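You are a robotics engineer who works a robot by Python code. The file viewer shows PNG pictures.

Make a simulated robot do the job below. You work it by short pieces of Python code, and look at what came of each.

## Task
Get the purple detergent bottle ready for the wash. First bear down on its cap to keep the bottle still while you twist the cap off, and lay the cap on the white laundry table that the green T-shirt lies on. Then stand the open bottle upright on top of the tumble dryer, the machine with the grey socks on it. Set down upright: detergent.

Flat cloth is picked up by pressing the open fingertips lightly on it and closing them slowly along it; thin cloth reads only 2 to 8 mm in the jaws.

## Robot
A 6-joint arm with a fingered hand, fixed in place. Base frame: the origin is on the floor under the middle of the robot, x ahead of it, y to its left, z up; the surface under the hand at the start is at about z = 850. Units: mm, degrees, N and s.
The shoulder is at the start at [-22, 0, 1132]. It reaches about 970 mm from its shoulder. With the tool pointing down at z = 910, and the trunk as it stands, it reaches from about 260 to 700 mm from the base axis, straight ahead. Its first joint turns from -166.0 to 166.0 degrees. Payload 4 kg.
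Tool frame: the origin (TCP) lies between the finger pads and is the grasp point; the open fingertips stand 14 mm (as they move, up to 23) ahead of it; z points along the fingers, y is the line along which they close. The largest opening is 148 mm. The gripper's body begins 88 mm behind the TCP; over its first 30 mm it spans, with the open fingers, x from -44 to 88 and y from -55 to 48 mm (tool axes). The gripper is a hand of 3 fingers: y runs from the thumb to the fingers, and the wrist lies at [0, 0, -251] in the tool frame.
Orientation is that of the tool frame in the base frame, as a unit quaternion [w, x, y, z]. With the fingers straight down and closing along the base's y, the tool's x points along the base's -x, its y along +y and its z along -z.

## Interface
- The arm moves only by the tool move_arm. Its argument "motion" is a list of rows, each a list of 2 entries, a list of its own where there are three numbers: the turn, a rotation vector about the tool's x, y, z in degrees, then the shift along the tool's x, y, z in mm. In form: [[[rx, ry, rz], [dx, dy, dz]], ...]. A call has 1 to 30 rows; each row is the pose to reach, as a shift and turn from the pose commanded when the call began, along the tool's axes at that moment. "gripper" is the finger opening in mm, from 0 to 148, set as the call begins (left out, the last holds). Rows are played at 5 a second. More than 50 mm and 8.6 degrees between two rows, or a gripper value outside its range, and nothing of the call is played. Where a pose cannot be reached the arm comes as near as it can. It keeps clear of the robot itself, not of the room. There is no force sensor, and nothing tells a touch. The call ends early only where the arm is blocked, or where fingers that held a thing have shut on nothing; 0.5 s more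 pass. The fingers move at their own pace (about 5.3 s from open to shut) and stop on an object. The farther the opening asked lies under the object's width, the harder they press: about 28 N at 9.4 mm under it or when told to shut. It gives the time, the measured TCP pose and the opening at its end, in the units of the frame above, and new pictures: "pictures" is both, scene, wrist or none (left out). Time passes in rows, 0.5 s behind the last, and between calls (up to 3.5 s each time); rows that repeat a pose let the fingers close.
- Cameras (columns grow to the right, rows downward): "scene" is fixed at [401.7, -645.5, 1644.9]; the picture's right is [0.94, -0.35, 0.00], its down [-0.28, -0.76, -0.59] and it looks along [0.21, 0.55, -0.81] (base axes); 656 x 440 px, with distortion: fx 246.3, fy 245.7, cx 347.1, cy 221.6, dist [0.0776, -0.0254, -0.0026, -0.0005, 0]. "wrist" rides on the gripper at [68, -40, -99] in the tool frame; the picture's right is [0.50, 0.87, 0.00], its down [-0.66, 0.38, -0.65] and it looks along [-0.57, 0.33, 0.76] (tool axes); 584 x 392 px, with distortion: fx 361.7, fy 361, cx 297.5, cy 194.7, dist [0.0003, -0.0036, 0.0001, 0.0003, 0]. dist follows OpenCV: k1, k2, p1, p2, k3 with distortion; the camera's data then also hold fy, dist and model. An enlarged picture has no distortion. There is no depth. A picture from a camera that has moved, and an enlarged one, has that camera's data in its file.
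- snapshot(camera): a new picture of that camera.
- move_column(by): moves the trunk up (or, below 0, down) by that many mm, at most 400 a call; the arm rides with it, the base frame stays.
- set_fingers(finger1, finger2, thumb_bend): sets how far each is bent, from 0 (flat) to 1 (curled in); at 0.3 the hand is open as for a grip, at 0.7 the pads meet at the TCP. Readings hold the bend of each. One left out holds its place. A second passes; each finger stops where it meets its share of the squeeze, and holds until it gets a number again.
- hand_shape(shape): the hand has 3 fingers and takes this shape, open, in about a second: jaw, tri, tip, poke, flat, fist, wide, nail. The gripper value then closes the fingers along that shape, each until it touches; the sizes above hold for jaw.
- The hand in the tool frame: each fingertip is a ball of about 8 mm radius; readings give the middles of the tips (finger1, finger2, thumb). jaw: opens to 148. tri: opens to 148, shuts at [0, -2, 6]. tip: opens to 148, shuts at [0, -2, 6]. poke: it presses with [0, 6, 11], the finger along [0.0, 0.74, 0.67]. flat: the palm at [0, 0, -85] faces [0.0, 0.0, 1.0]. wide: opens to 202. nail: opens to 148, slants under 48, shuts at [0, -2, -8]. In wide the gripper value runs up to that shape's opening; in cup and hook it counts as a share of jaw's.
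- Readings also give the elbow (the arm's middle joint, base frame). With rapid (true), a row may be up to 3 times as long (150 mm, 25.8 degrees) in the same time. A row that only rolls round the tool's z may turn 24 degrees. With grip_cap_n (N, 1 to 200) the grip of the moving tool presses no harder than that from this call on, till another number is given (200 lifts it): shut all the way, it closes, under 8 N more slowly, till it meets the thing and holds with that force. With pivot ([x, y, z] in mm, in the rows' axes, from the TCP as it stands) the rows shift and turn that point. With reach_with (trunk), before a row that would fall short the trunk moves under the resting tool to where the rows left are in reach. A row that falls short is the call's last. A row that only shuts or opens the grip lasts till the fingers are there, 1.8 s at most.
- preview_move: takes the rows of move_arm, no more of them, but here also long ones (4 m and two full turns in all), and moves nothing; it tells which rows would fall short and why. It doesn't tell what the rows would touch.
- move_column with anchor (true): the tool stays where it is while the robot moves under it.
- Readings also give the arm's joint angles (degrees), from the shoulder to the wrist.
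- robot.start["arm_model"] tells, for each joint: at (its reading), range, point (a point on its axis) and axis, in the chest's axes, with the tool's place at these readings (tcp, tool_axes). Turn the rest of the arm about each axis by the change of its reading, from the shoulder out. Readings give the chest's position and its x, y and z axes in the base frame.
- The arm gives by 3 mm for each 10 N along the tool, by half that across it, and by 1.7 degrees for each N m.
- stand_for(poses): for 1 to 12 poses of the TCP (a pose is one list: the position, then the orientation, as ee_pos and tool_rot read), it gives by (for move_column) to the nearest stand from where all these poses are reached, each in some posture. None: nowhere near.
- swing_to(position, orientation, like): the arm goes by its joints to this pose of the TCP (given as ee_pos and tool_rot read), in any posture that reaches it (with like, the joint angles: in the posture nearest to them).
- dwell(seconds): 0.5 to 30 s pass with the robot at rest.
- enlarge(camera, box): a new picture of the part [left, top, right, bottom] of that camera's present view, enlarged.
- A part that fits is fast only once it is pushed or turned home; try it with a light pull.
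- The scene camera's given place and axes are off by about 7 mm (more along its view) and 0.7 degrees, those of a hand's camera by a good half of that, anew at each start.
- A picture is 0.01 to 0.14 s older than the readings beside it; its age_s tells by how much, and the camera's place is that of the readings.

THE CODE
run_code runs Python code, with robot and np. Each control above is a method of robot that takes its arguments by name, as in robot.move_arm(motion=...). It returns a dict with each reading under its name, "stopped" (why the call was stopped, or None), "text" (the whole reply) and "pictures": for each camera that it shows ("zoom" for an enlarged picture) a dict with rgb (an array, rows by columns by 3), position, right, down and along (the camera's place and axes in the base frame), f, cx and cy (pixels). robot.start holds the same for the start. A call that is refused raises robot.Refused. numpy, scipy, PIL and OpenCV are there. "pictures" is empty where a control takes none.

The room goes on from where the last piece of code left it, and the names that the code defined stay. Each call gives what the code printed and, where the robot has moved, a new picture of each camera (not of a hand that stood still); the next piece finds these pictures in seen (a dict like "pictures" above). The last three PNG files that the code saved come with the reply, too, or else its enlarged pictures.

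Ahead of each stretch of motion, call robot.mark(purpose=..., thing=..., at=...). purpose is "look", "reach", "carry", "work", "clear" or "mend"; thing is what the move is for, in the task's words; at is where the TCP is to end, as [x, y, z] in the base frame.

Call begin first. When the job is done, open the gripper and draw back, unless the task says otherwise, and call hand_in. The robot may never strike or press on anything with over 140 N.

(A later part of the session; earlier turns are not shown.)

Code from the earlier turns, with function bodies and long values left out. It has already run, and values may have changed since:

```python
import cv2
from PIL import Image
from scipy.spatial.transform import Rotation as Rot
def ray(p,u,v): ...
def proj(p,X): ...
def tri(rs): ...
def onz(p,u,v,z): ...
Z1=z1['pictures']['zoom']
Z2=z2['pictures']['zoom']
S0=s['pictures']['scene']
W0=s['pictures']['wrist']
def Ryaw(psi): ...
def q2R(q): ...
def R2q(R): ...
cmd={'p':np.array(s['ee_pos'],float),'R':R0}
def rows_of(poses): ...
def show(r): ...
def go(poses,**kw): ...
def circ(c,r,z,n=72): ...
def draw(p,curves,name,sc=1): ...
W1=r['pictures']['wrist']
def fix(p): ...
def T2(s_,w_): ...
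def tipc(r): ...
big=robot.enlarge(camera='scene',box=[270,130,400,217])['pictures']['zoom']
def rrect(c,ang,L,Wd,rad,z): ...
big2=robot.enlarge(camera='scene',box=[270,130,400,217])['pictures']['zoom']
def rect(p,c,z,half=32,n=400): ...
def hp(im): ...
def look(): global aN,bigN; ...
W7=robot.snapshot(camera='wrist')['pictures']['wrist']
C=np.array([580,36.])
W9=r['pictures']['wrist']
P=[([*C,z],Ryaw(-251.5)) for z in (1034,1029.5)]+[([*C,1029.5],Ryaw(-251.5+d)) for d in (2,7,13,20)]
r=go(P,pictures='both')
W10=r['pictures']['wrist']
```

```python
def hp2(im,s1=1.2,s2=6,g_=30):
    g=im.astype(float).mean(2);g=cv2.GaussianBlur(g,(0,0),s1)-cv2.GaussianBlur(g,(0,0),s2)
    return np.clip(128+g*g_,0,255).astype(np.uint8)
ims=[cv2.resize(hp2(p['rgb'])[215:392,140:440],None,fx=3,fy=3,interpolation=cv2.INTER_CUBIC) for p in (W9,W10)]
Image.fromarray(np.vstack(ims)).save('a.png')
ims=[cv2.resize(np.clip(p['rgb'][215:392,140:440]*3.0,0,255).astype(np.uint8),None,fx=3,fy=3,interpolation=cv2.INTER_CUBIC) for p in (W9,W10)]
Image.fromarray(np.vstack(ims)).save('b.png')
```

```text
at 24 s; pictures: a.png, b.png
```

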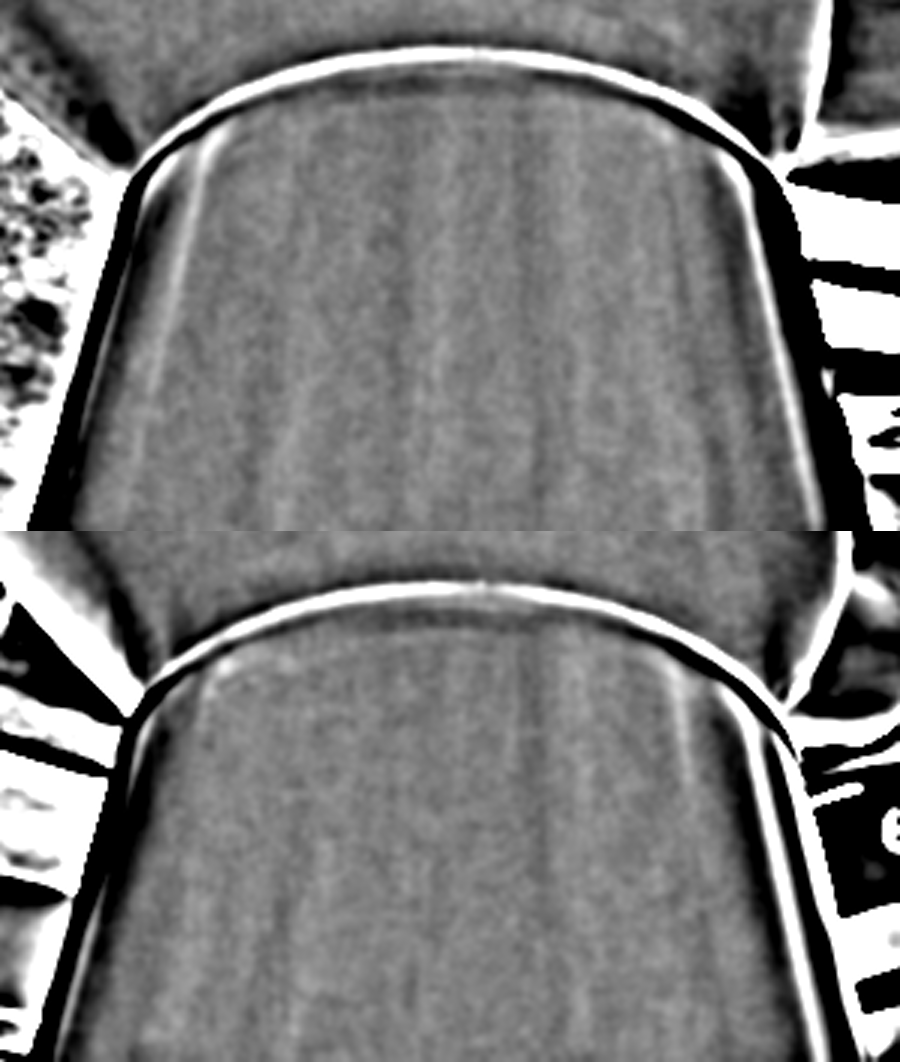

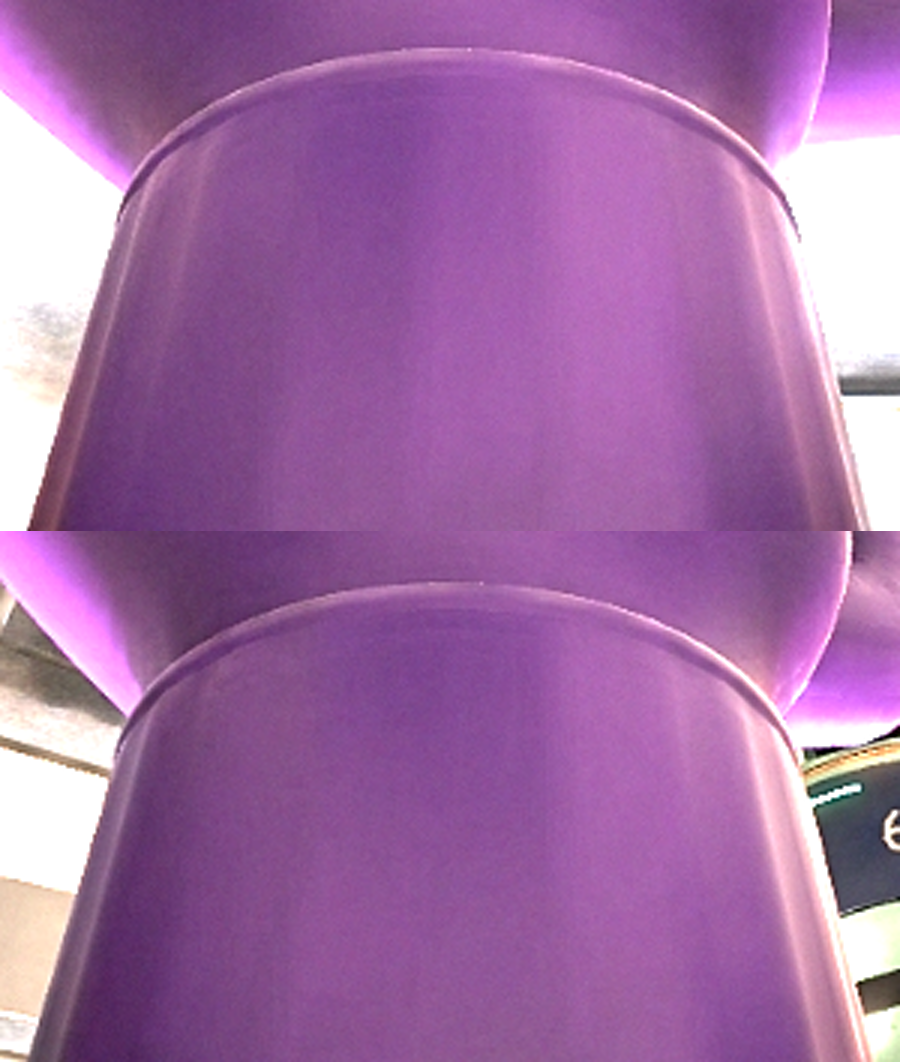

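```python
CB=[300,125,360,165]
k0=robot.enlarge(camera='scene',box=CB)['pictures']['zoom']
P=[([*C,1031],Ryaw(-225)),([*C,1034],Ryaw(-217)),([*C,1037],Ryaw(-209))]+[([*C,1037],Ryaw(x)) for x in (-194,-176,-158,-142,-131.5)]
r=go(P,pictures='both');W11=r['pictures']['wrist']
k1=robot.enlarge(camera='scene',box=CB)['pictures']['zoom']
sc=robot.enlarge(camera='scene',box=[265,110,415,220])['pictures']['zoom']
```

```text
t 25.7 stopped None pos [582.8, 35.4, 1058.2] cmd [ 580.   36. 1037.] roterr [-0.25, 0.27, -0.45]
   gap 199.2 bend [0.04, 0.05, 0.0] tips [[96.0, 55.2, -12.2], [-95.8, 55.0, -11.5], [-0.3, -108.0, -13.1]] J [-3.6, 33.2, 0.0, 70.1, -0.7, 69.8, 45.8] elbow [251.5, 12.5, 1391.3]
at 26 s; pictures: scene, wrist, 061_zoom.png, 063_zoom.png, 064_zoom.png
```

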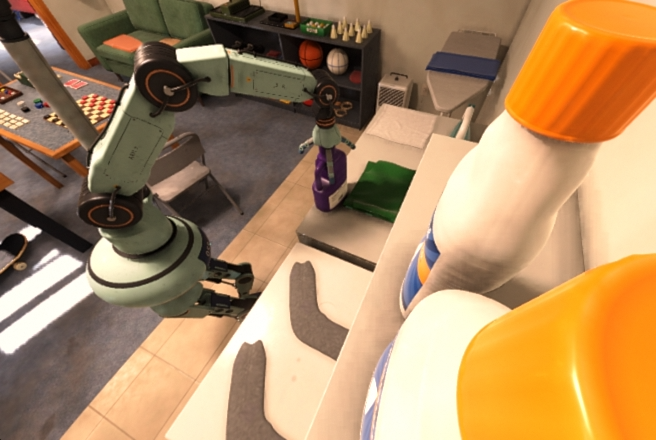

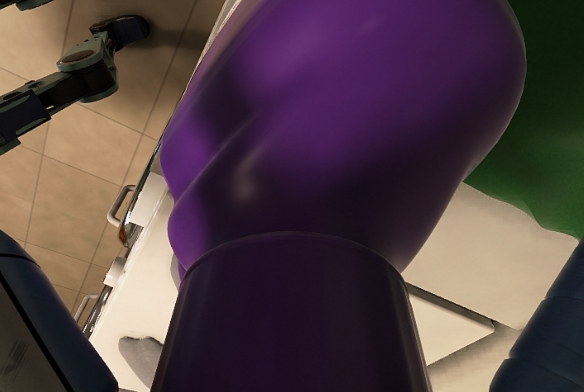

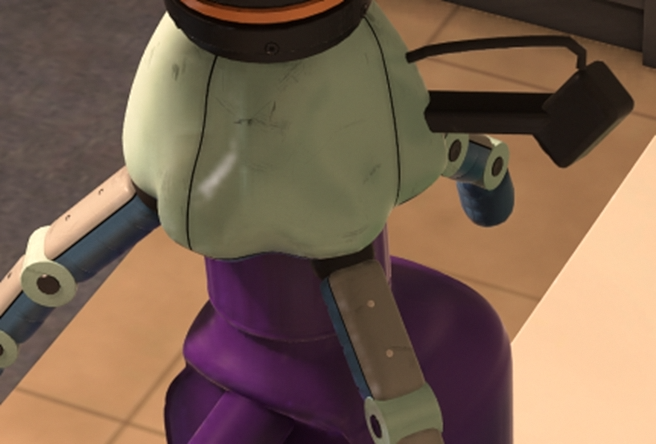

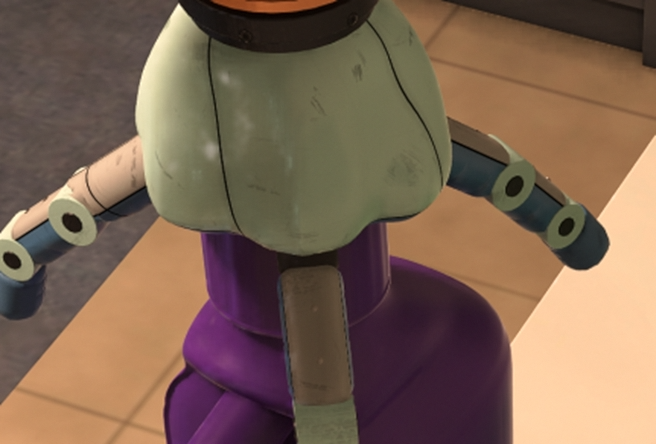

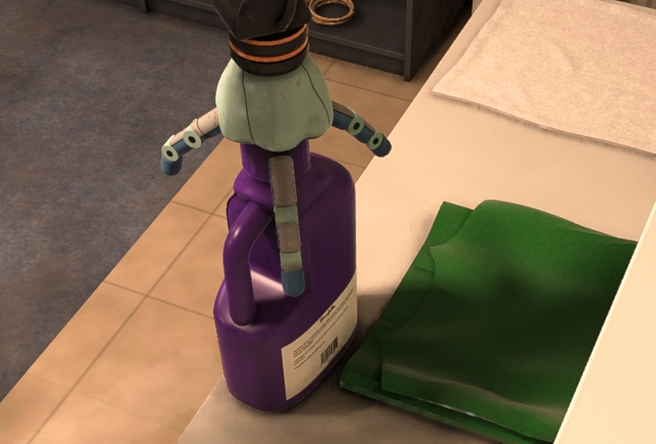

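```python
P=[([580.5,36,1041],Ryaw(-125)),([581,36,1045],Ryaw(-117)),([581.3,36,1049],Ryaw(-109))]+[([581.3,36,1049],Ryaw(x)) for x in (-94,-74,-54,-34,-14,6,26,46,63,76)]
r=go(P,pictures='both');W12=r['pictures']['wrist']
k2=robot.enlarge(camera='scene',box=CB)['pictures']['zoom']
ims=[cv2.resize(np.clip(p['rgb'][220:400,160:420]*2.0,0,255).astype(np.uint8),None,fx=2,fy=2,interpolation=cv2.INTER_CUBIC) for p in (k0,k1,k2)]
Image.fromarray(np.hstack(ims)).save('b.png')
Image.fromarray(k2['rgb']).save('a.png')
```

```text
t 28.6 stopped None pos [580.8, 35.8, 1059.9] cmd [ 581.3   36.  1049. ] roterr [-0.17, -0.71, -0.22]
   gap 199.2 bend [0.04, 0.05, 0.0] tips [[96.0, 55.2, -12.2], [-95.8, 55.0, -11.5], [-0.3, -108.0, -13.1]] J [-3.7, 32.1, 0.0, 71.7, -0.7, 68.3, -161.9] elbow [241.9, 13.6, 1394.9]
at 29 s; pictures: scene, wrist, b.png, a.png
```

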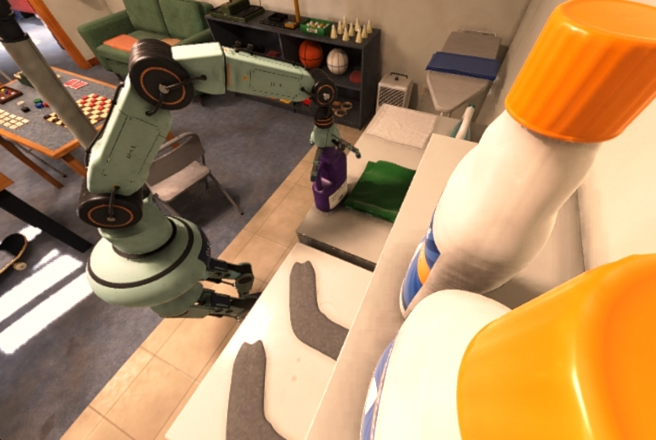

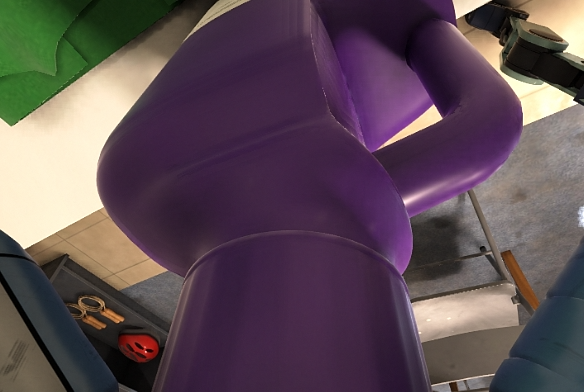

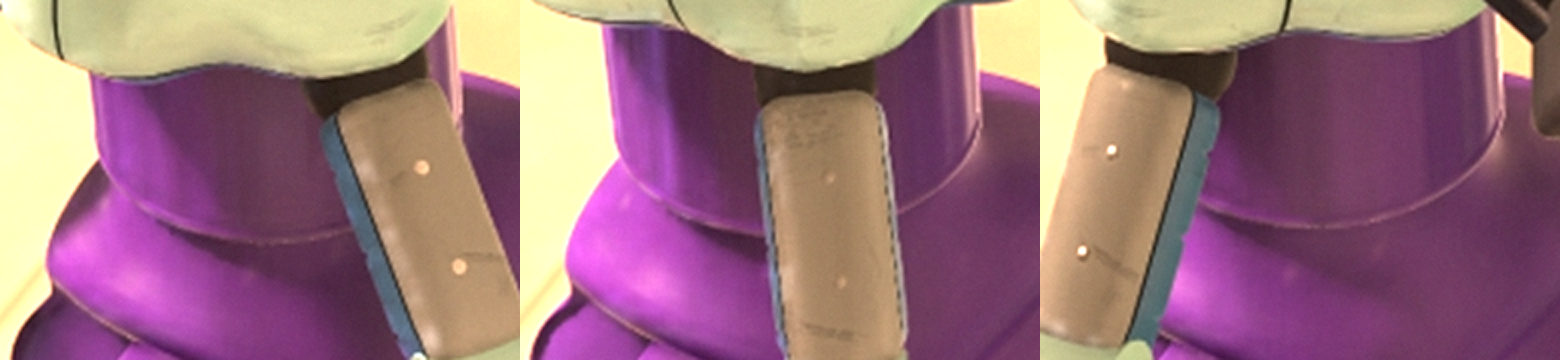

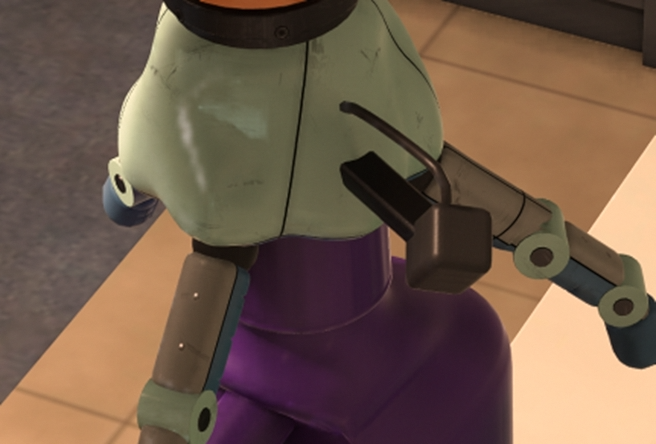

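```python
a_before=aN
robot.mark(purpose='reach',thing='cap of the purple detergent bottle',at=[580,36,1133])
P=[([581,36,1057],Ryaw(76)),([580.5,36,1068],Ryaw(76)),([580,36,1086],Ryaw(73)),([580,36,1107],Ryaw(65)),([580,36,1124],Ryaw(56.5)),([580,36,1133],Ryaw(48))]
P+=[([580,36,1133],Ryaw(x)) for x in list(np.linspace(32,-238,14))+[-251]]
r=go(P,gripper=76,pictures='both');W13=r['pictures']['wrist']
look();a_after=aN
```

```text
t 33.8 stopped None pos [579.3, 35.3, 1132.8] cmd [ 580.   36. 1133.] roterr [0.23, 0.12, -0.2]
   gap 75.1 bend [0.49, 0.5, 0.5] tips [[39.6, 23.4, 5.9], [-39.4, 23.2, 6.7], [-0.9, -46.0, 6.2]] J [-3.5, 30.0, 0.0, 63.2, -0.3, 79.8, 164.7] elbow [235.3, 12.9, 1407.9]
at 34 s; pictures: scene, wrist, 070_zoom.png, 071_zoom.png
```

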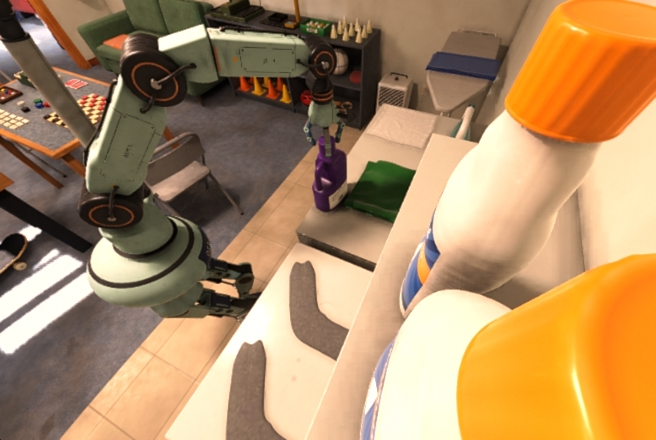

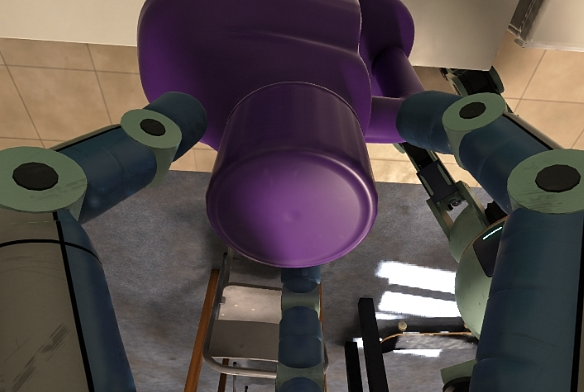

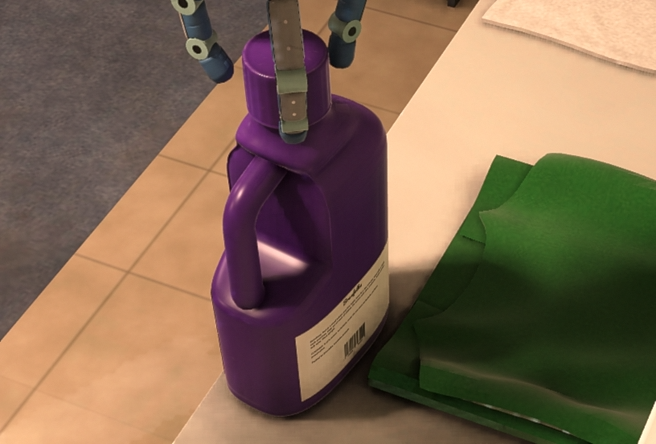

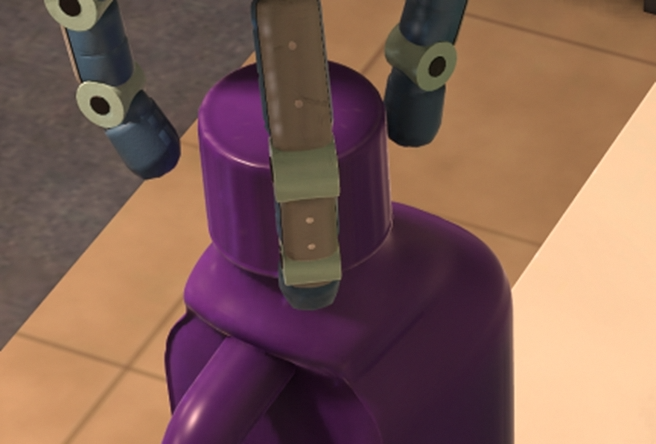

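```python
def purp(p):
    im=p['rgb'].astype(float);return (im[...,2]-im[...,1])/(im.sum(2)+20)
def topedge(p,cols):
    m=cv2.GaussianBlur(purp(p),(0,0),1);out=[]
    for x in cols:
        col=m[40:130,x];th=0.5*(np.median(col[:8])+np.median(col[-15:]));i=np.argmax(col>th)
        out.append(40+i-1+(th-col[i-1])/(col[i]-col[i-1]))
    return np.mean(out)
def edges(p): return round(topedge(p,range(222,250)),2),round(topedge(p,range(350,372)),2)
print(edges(a_before),edges(a_after))
print(onz(W13,291,217,1149))
C=np.array([579.5,37.3])
r=go([([*C,1132.5],Ryaw(-251))]*2,gripper=0);print(tipc(r))
look();print(edges(aN));a_g=aN
```

```text
(np.float64(80.58), np.float64(84.72)) (np.float64(72.59), np.float64(76.46))
[ 579.    39.2 1149. ]
t 34.7 stopped None pos [578.9, 35.9, 1129.6] cmd [ 579.5   37.3 1132.5] roterr [0.23, 0.12, -0.04]
   gap 55.5 bend [0.55, 0.55, 0.55] tips [[31.7, 17.8, 6.1], [-31.7, 18.1, 6.1], [0.1, -37.4, 5.1]] J [-3.6, 29.9, 0.0, 63.5, -0.3, 79.5, 164.8] elbow [233.3, 14.9, 1409.9]
(array([-0.1, -0.6, 36.8]), array([ 579.5,   36.2, 1123.8]))
(np.float64(71.76), np.float64(77.87))
at 35 s; pictures: scene, wrist, 074_zoom.png, 075_zoom.png
```

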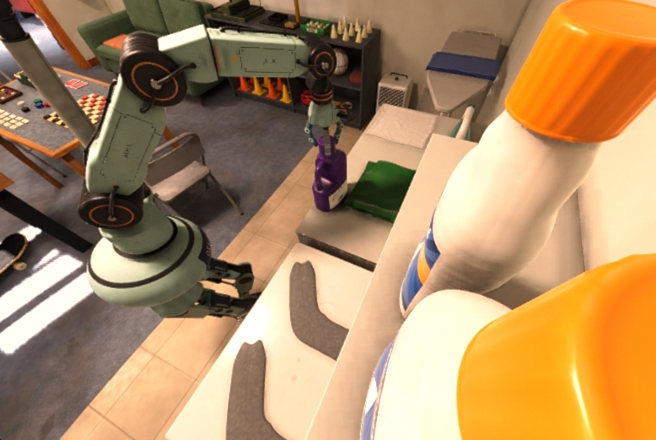

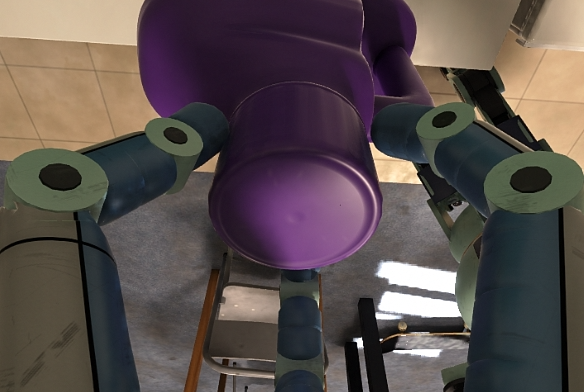

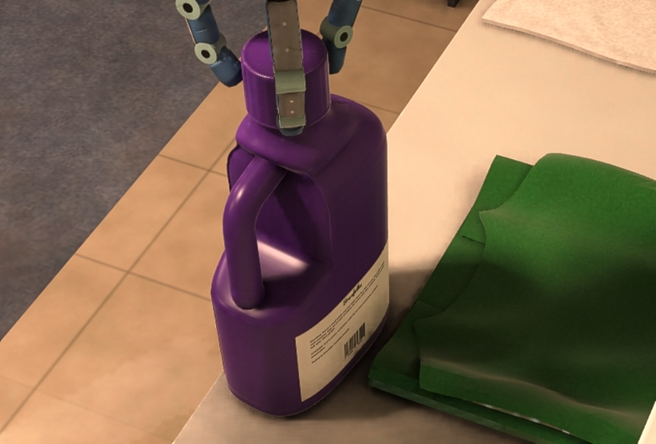

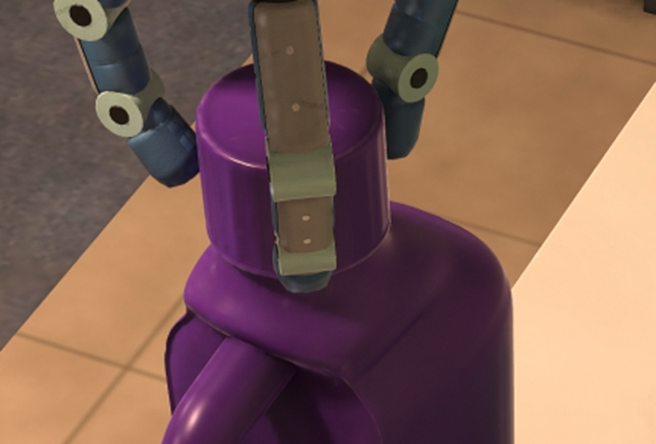

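```python
rr=robot.snapshot(camera='wrist');print(rr['text'])
look();a_g2=aN;print(edges(a_g2))
def shift(p,q,box):
    l,t,r_,b_=box
    A=cv2.GaussianBlur(p['rgb'].astype(np.float32).mean(2),(0,0),1)[t:b_,l:r_];B=cv2.GaussianBlur(q['rgb'].astype(np.float32).mean(2),(0,0),1)[t:b_,l:r_]
    M=np.eye(2,3,dtype=np.float32)
    _,M=cv2.findTransformECC(A,B,M,cv2.MOTION_TRANSLATION,(3,100,1e-6))
    return M[:,2].round(2).tolist()
for q in (a_g,a_g2):
    print('bottle R',shift(a_after,q,(440,200,520,280)),'bottle L',shift(a_after,q,(155,290,230,360)),'cap',shift(a_after,q,(215,140,258,175)),'bg',shift(a_after,q,(520,0,650,200)))
Image.fromarray(np.hstack([cv2.resize(p['rgb'][40:330,160:430],None,fx=2,fy=2,interpolation=cv2.INTER_CUBIC) for p in (a_after,a_g,a_g2)])).save('a.png')
```

```text
taken
(np.float64(71.7), np.float64(77.84))
bottle R [-0.03999999910593033, -0.019999999552965164] bottle L [-0.029999999329447746, 0.009999999776482582] cap [-2.1600000858306885, 0.550000011920929] bg [0.009999999776482582, -0.0]
bottle R [-0.009999999776482582, -0.009999999776482582] bottle L [-0.019999999552965164, 0.019999999552965164] cap [-2.130000114440918, 0.5600000023841858] bg [0.0, 0.009999999776482582]
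at 35 s; pictures: a.png
```

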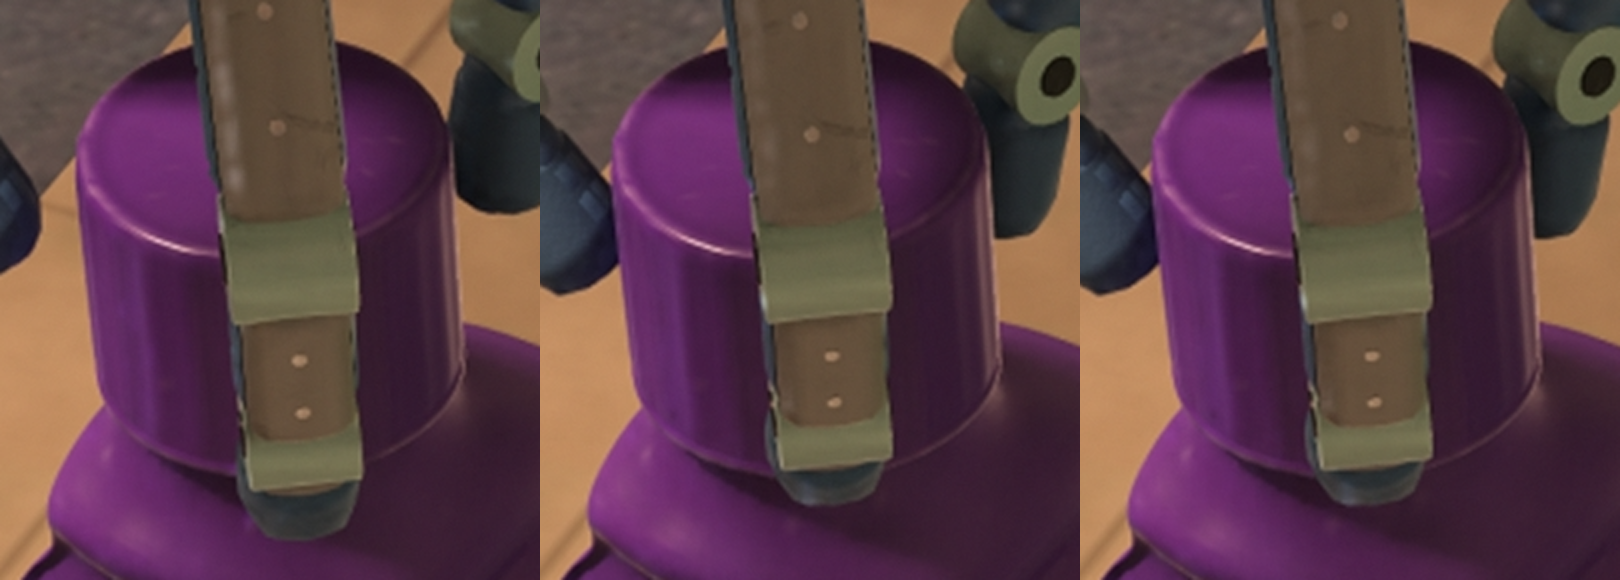

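```python
robot.mark(purpose='work',thing='cap of the purple detergent bottle',at=[579.5,36.5,1141])
r=go([([*C,z],Ryaw(-251+d)) for z,d in ((1133,2),(1136,6),(1140,11),(1143,15))],pictures='both');print(tipc(r))
look();print('bottle',shift(a_after,aN,(440,200,520,280)),shift(a_after,aN,(155,290,230,360)))
```

```text
t 35.9 stopped None pos [580.3, 36.3, 1142.4] cmd [ 579.5   37.3 1143. ] roterr [-0.1, 0.05, -0.21]
   gap 51.9 bend [0.57, 0.58, 0.55] tips [[27.9, 17.4, 5.5], [-27.7, 14.9, 4.8], [0.7, -35.0, 6.2]] J [-3.7, 29.8, 0.0, 61.8, -0.5, 81.2, 149.8] elbow [233.3, 14.9, 1409.9]
(array([ 0.9, -1.8, 33.2]), array([ 582.3,   36.6, 1136.9]))
bottle [0.5, 0.8399999737739563] [-0.019999999552965164, 0.0]
at 36 s; pictures: scene, wrist, 081_zoom.png, 082_zoom.png
```

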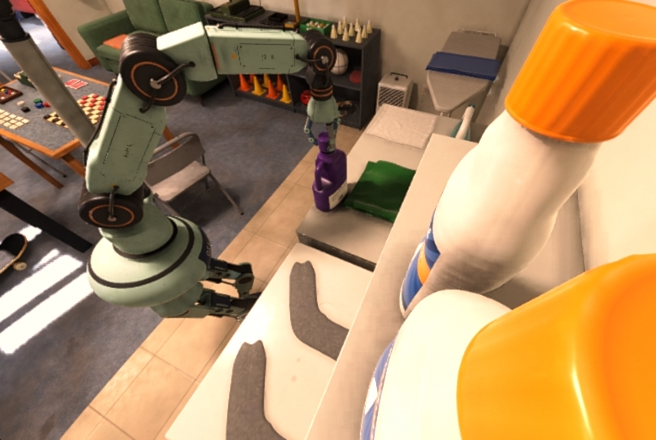

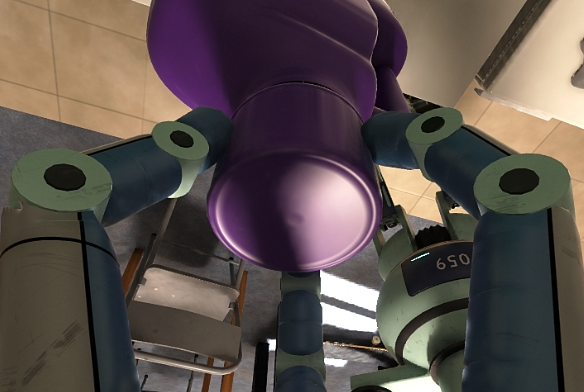

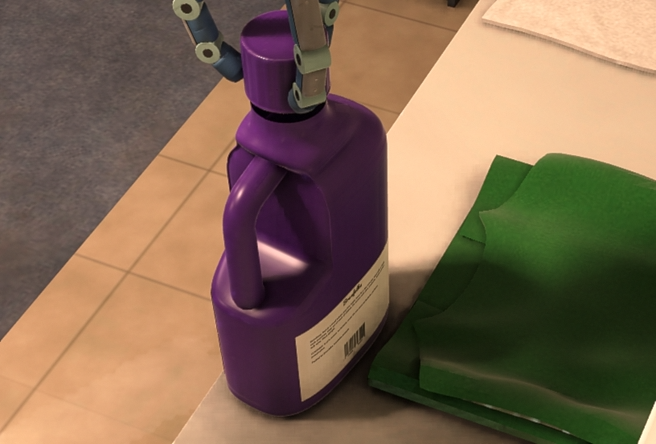

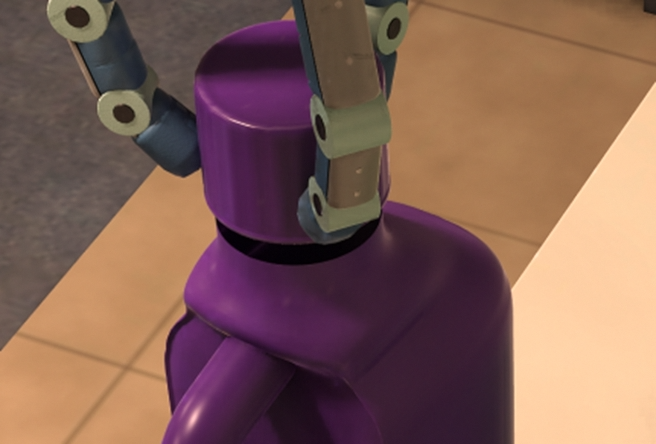

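```python
def uv2xy(u,v): return np.array([(u+v),(u-v)])/np.sqrt(2)
def mapuv(p,z=850,ur=(-420,620),vr=(300,800)):
    U,V=np.meshgrid(np.arange(*ur),np.arange(*vr));xy=uv2xy(U.ravel(),V.ravel())
    X=np.stack([xy[0],xy[1],np.full(U.size,z)],1)
    uv=proj(p,X).astype(np.float32);uv[(X-p['position'])@p['along']<50]=-1
    im=cv2.remap(np.ascontiguousarray(p['rgb']),uv[:,0].reshape(U.shape),uv[:,1].reshape(U.shape),cv2.INTER_CUBIC)
    for u in range(-400,620,100): cv2.line(im,(u-ur[0],0),(u-ur[0],500),(0,120,255),1);cv2.putText(im,str(u),(u-ur[0]+2,12),0,.4,(255,0,0))
    for v in range(400,800,100): cv2.line(im,(0,v-vr[0]),(1100,v-vr[0]),(0,120,255),1);cv2.putText(im,str(v),(2,v-vr[0]-2),0,.4,(255,0,0))
    return im
Image.fromarray(np.vstack([mapuv(W0),mapuv(fix(seen['scene']))])).save('a.png')
from scipy.interpolate import CubicSpline,PchipInterpolator
def path(wps,step=35,ease=True):
    wps=np.array(wps,float);d=np.r_[0,np.cumsum(np.linalg.norm(np.diff(wps,axis=0),axis=1))]
    sp=PchipInterpolator(d,wps);tt=np.linspace(0,d[-1],500);pp=sp(tt);L=np.r_[0,np.cumsum(np.linalg.norm(np.diff(pp,axis=0),axis=1))]
    n=int(np.ceil(L[-1]/step*1.5));t=np.arange(1,n+1)/n;sm=t*t*(3-2*t)
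    return sp(np.interp(sm*L[-1],L,tt)),sm
capxy=uv2xy(340,560);print(capxy)
pp,sm=path([cmd['p'],[583,24,1162],[603,-50,1160],[630,-140,1090],[*capxy,980],[*capxy,882]],step=44)
Pcap=[(p,Ryaw(-236)) for p in pp];print(len(Pcap),pp)
print(robot.preview_move(motion=rows_of(Pcap+[([*capxy,866],Ryaw(-236))]))['text'])
```

```text
[ 636.4 -155.6]
15 [[ 580.1   35.  1148. ]
 [ 582.2   26.9 1160.9]
 [ 588.3    4.  1161.8]
 [ 596.3  -25.8 1161. ]
 [ 606.   -60.6 1158.3]
 [ 616.2  -95.5 1141.7]
 [ 625.4 -126.  1113.9]
 [ 631.6 -144.  1075.7]
 [ 634.7 -151.7 1034.1]
 [ 636.3 -155.3  994.2]
 [ 636.4 -155.6  957.9]
 [ 636.4 -155.6  927. ]
 [ 636.4 -155.6  903. ]
 [ 636.4 -155.6  887.5]
 [ 636.4 -155.6  882. ]]
every row is in reach
fingertips at the last pose, as now bent (base frame): [[638.0, -189.0, 860.0], [608.0, -142.0, 860.0], [666.0, -136.0, 859.0]]
at 36 s; pictures: scene, wrist, a.png
```

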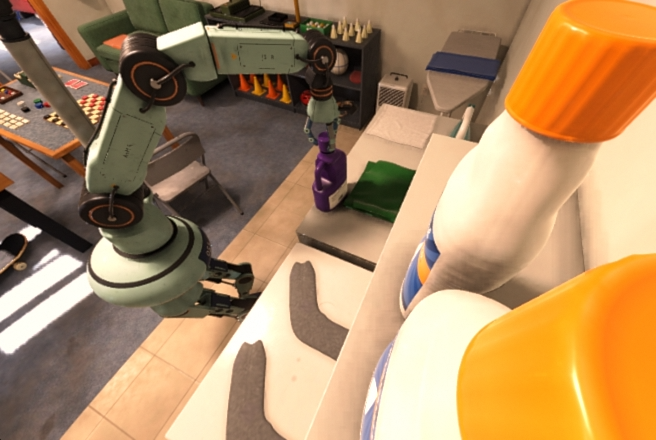

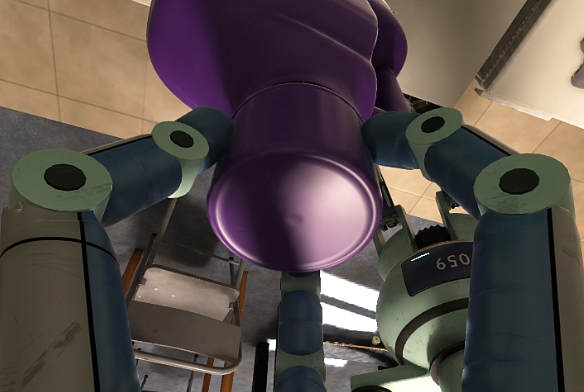

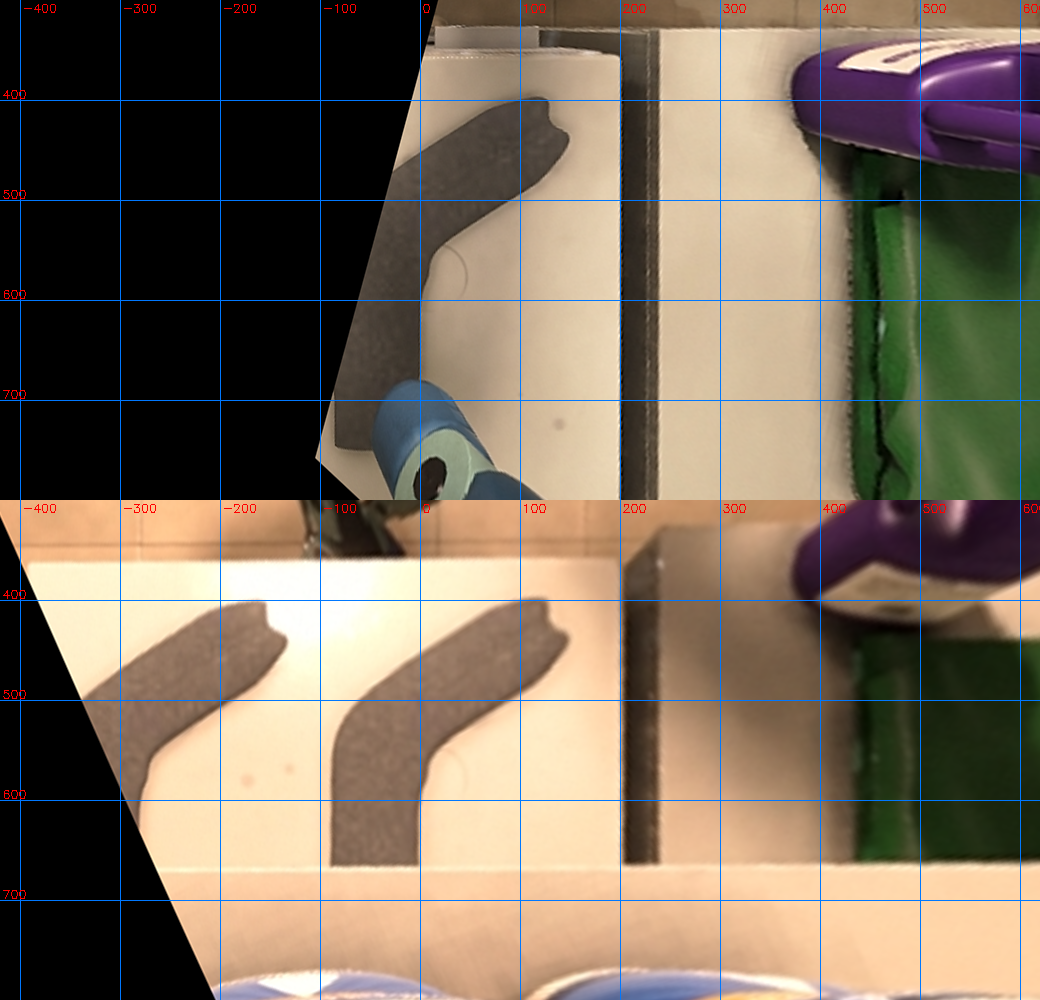

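```python
capxy=uv2xy(336,560)
robot.mark(purpose='carry',thing='cap of the purple detergent bottle',at=[*map(float,capxy),871])
pp,sm=path([cmd['p'],[579.6,37,1158],[585,15,1176],[603,-55,1166],[628,-142,1090],[*capxy,980],[*capxy,880]],step=44)
r=go([(p,Ryaw(-236)) for p in pp],pictures='both');print(tipc(r))
W14=r['pictures']['wrist']
look();a_open=aN;big_open=bigN
u_,v_=proj(fix(S0),[*capxy,880])[0];CAPB=[int(u_-42),int(v_-32),int(u_+42),int(v_+24)]
kc=robot.enlarge(camera='scene',box=CAPB)['pictures']['zoom']
```

```text
t 39.4 stopped None pos [633.9, -157.8, 880.0] cmd [ 633.6 -158.4  880. ] roterr [-0.1, 0.05, -0.21]
   gap 52.9 bend [0.57, 0.58, 0.55] tips [[27.1, 15.9, 5.2], [-27.7, 14.9, 4.8], [0.2, -35.0, 4.8]] J [13.7, 56.9, 0.0, 54.6, 2.0, 61.5, 131.5] elbow [322.5, -80.5, 1263.7]
(array([ 0. , -2.3, 32.7]), array([ 635.9, -156.5,  875.1]))
at 39 s; pictures: scene, wrist, 087_zoom.png, 088_zoom.png, 089_zoom.png
```

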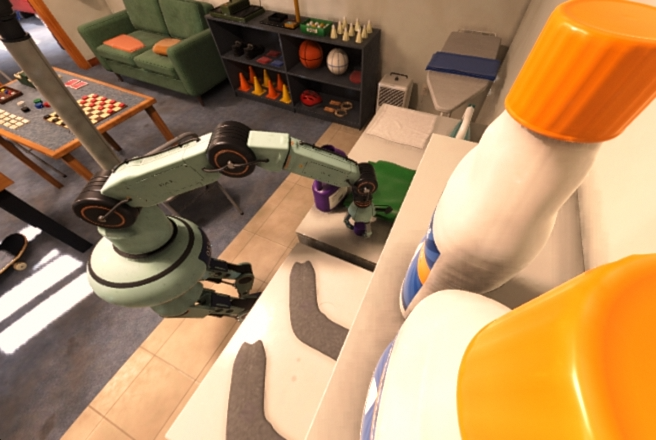

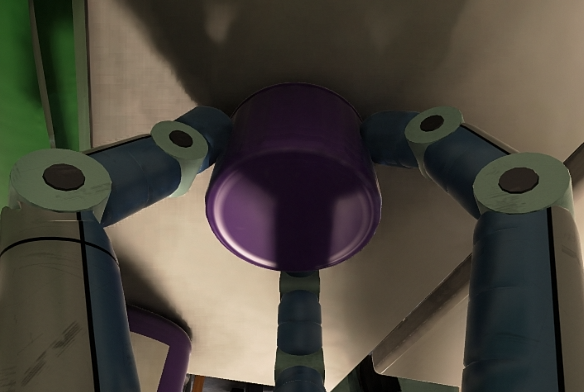

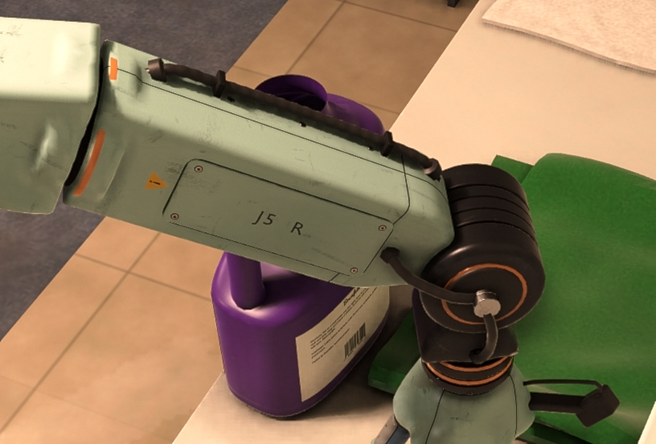

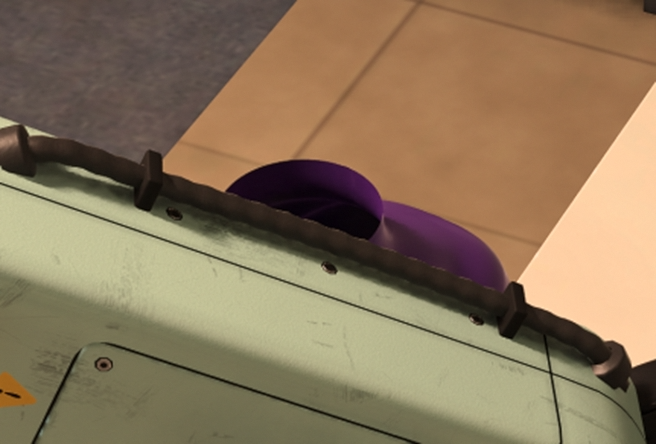

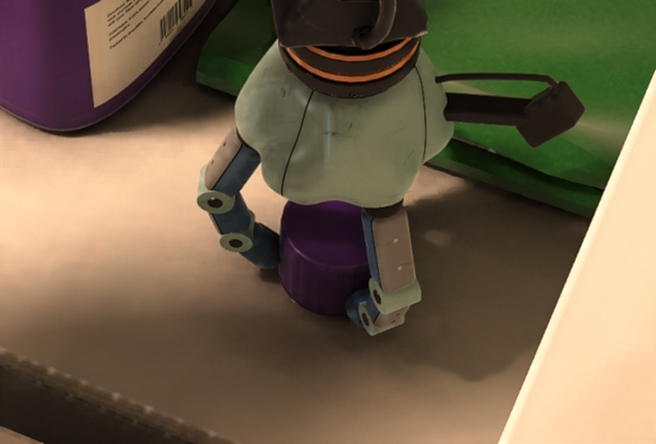

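```python
r=go([([*capxy,z],Ryaw(-236)) for z in (875,871,868)],pictures='wrist');print(tipc(r))
kc2=robot.enlarge(camera='scene',box=CAPB)['pictures']['zoom']
print(shift(kc,kc2,(250,60,440,190)), proj(fix(kc),[[*capxy,990],[*capxy,978]]))
```

```text
t 40.2 stopped None pos [634.2, -158.8, 879.3] cmd [ 633.6 -158.4  868. ] roterr [0.03, -0.67, 0.05]
   gap 54.1 bend [0.58, 0.58, 0.54] tips [[27.1, 16.0, 4.9], [-27.7, 14.9, 4.8], [0.2, -35.0, 4.8]] J [13.7, 57.3, 0.0, 54.4, 2.2, 60.9, 131.3] elbow [323.6, -81.9, 1262.8]
(array([ 0.1, -2.3, 32.7]), array([ 636.2, -157.5,  874.5]))
[-2.6500000953674316, 6.409999847412109] [[339.2 111. ]
 [338.  128.2]]
at 40 s; pictures: scene, wrist, 092_zoom.png
```

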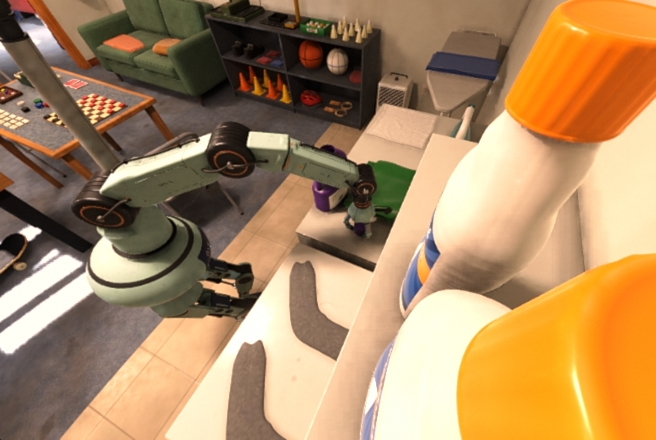

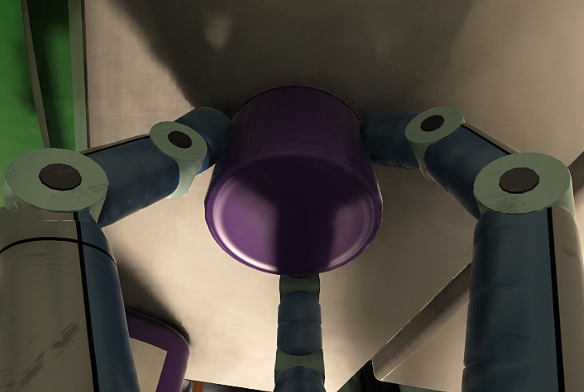

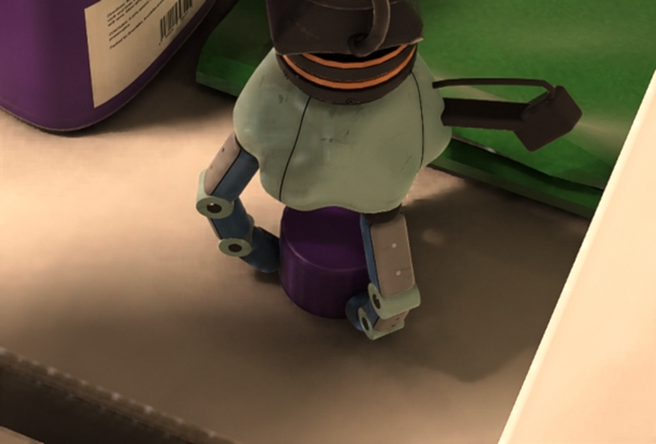

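```python
robot.mark(purpose='clear',thing='cap of the purple detergent bottle',at=[*map(float,capxy),879])
r=go([([*capxy,z],Ryaw(-236)) for z in (877,878,878.5)],gripper=78)
robot.mark(purpose='reach',thing='purple detergent bottle',at=[580,37,1150])
pp,sm=path([cmd['p'],[*capxy,980],[630,-148,1090],[612,-80,1160],[590,0,1168],[580,37,1150]],step=40)
r=go([(p,Ryaw(-236)) for p in pp],gripper=190,pictures='both');W15=r['pictures']['wrist']
look();a_open=aN;big_open=bigN
print('bottle',shift(a_after,aN,(155,290,230,360)))
```

```text
t 41.2 stopped None pos [634.0, -158.1, 876.5] cmd [ 633.6 -158.4  878.5] roterr [0.0, 0.0, -0.1]
   gap 79.7 bend [0.48, 0.49, 0.48] tips [[41.1, 23.8, 6.0], [-41.0, 23.8, 6.2], [-0.3, -48.4, 6.0]] J [13.7, 57.3, 0.0, 54.3, 2.0, 61.4, 131.6] elbow [323.2, -75.1, 1261.5]
t 44.9 stopped None pos [580.3, 36.5, 1151.5] cmd [ 580.   37. 1150.] roterr [-0.05, -0.1, -0.1]
   gap 190.8 bend [0.11, 0.11, 0.06] tips [[89.0, 50.5, -8.0], [-89.9, 52.0, -7.1], [-0.2, -102.9, -7.8]] J [-3.8, 29.9, 0.0, 60.0, -0.5, 82.8, 149.9] elbow [232.2, 15.5, 1407.1]
bottle [0.6499999761581421, 0.3499999940395355]
at 45 s; pictures: scene, wrist, 096_zoom.png, 097_zoom.png
```

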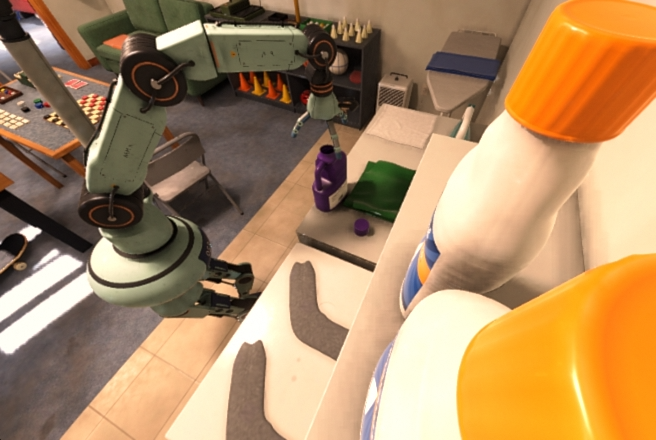

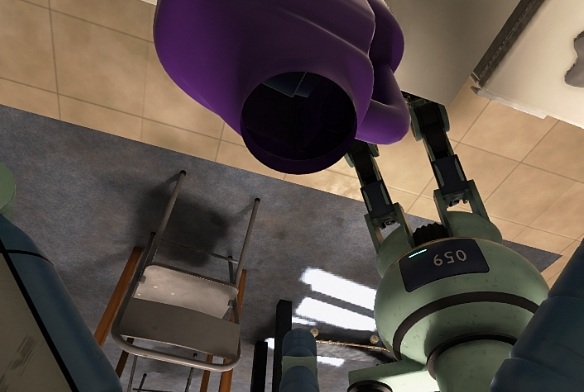

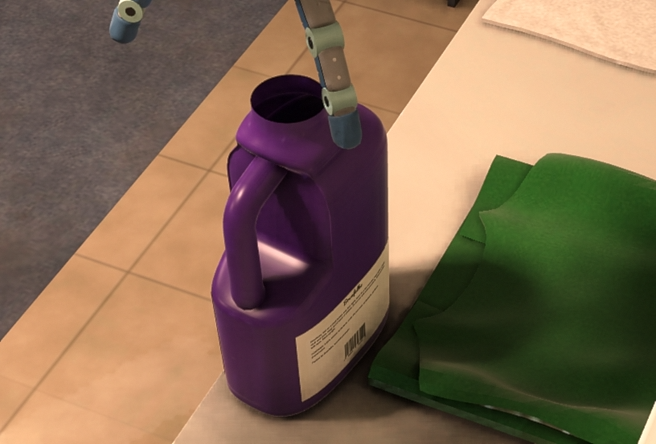

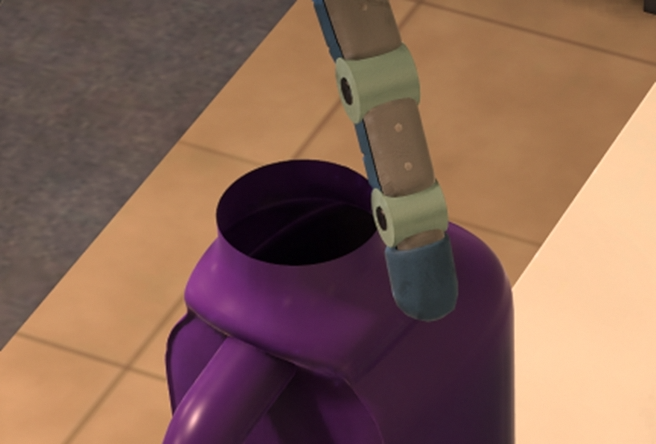

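```python
def pmask(p):
    im=cv2.GaussianBlur(p['rgb'].astype(np.float32),(0,0),.7);R_,G_,B_=im[...,0],im[...,1],im[...,2]
    return (B_>G_*1.25+2)&(R_>G_*1.3+2)
views={'W9':(W9,(579.5,37),35),'W10':(W10,(579,36),35),'W11':(W11,(581.5,35),35),'W12':(W12,(580,37),35),'W7':(W7,(577.6,38.3),35),'W15':(W15,(578,38),35),
 'Z2':(Z2,(581,34.5),52),'Z1':(fix(Z1),(584.8,34.8),52),'big':(fix(big),(580.9,37.3),82.7),'big2':(fix(big2),(577.5,38.6),87),'open':(fix(big_open),(582.4,36.2),35),'W1':(W1,(580,34.6),52)}
def b2w(P,c,yaw): return Rot.from_euler('z',yaw,degrees=True).apply(P)+[c[0],c[1],0]
def sup(a_,b_,z,n=2.8,xmin=-200):
    t=np.linspace(-np.pi,np.pi,120);P=np.stack([a_*np.sign(np.cos(t))*np.abs(np.cos(t))**(2/n),b_*np.sign(np.sin(t))*np.abs(np.sin(t))**(2/n),np.full(120,z)],1)
    return P[P[:,0]>xmin]
def over(names,curves,fn):
    ims=[]
    for n in names:
        p,c_,yw=views[n];q=dict(p);q['rgb']=np.clip(255*(p['rgb']/255.)**.6,0,255).astype(np.uint8)
        draw(q,[b2w(cu,c_,yw) for cu in curves],'/tmp/t.png',1.3);im=np.array(Image.open('/tmp/t.png'))
        can=np.zeros((580,860,3),np.uint8);can[:im.shape[0],:im.shape[1]]=im[:580,:860];ims.append(can[:,60:740])
    Image.fromarray(np.vstack([np.hstack(ims[:2]),np.hstack(ims[2:])])).save(fn)
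cur=[sup(72,43,1040,xmin=-25),sup(73,43,1000,xmin=-25),sup(73,43,950)]
over(['W9','W11','W12','W7'],cur,'a.png');over(['Z2','Z1','big2','open'],cur,'b.png')
# crease corner and other features
for nm,obs in dict(corner=[(W9,396,155),(W12,331,111),(W7,359,66),(fix(a_open),345,379)],low=[(W9,372,21),(W10,393,46),(fix(big_open),331,262)]).items():
    X,e=tri([ray(*o) for o in obs]);print(nm,X,Rot.from_euler('z',-35,degrees=True).apply(X-[579.5,37,0]),np.round(e,1))
```

```text
corner [ 581.9   -0.4 1077.6] [ -19.5  -32.  1077.6] [0.5 0.4 2.  1.4]
low [ 590.9  -11.4 1003.1] [ -18.4  -46.2 1003.1] [1.6 0.9 0.7]
at 45 s; pictures: a.png, t.png, b.png
```

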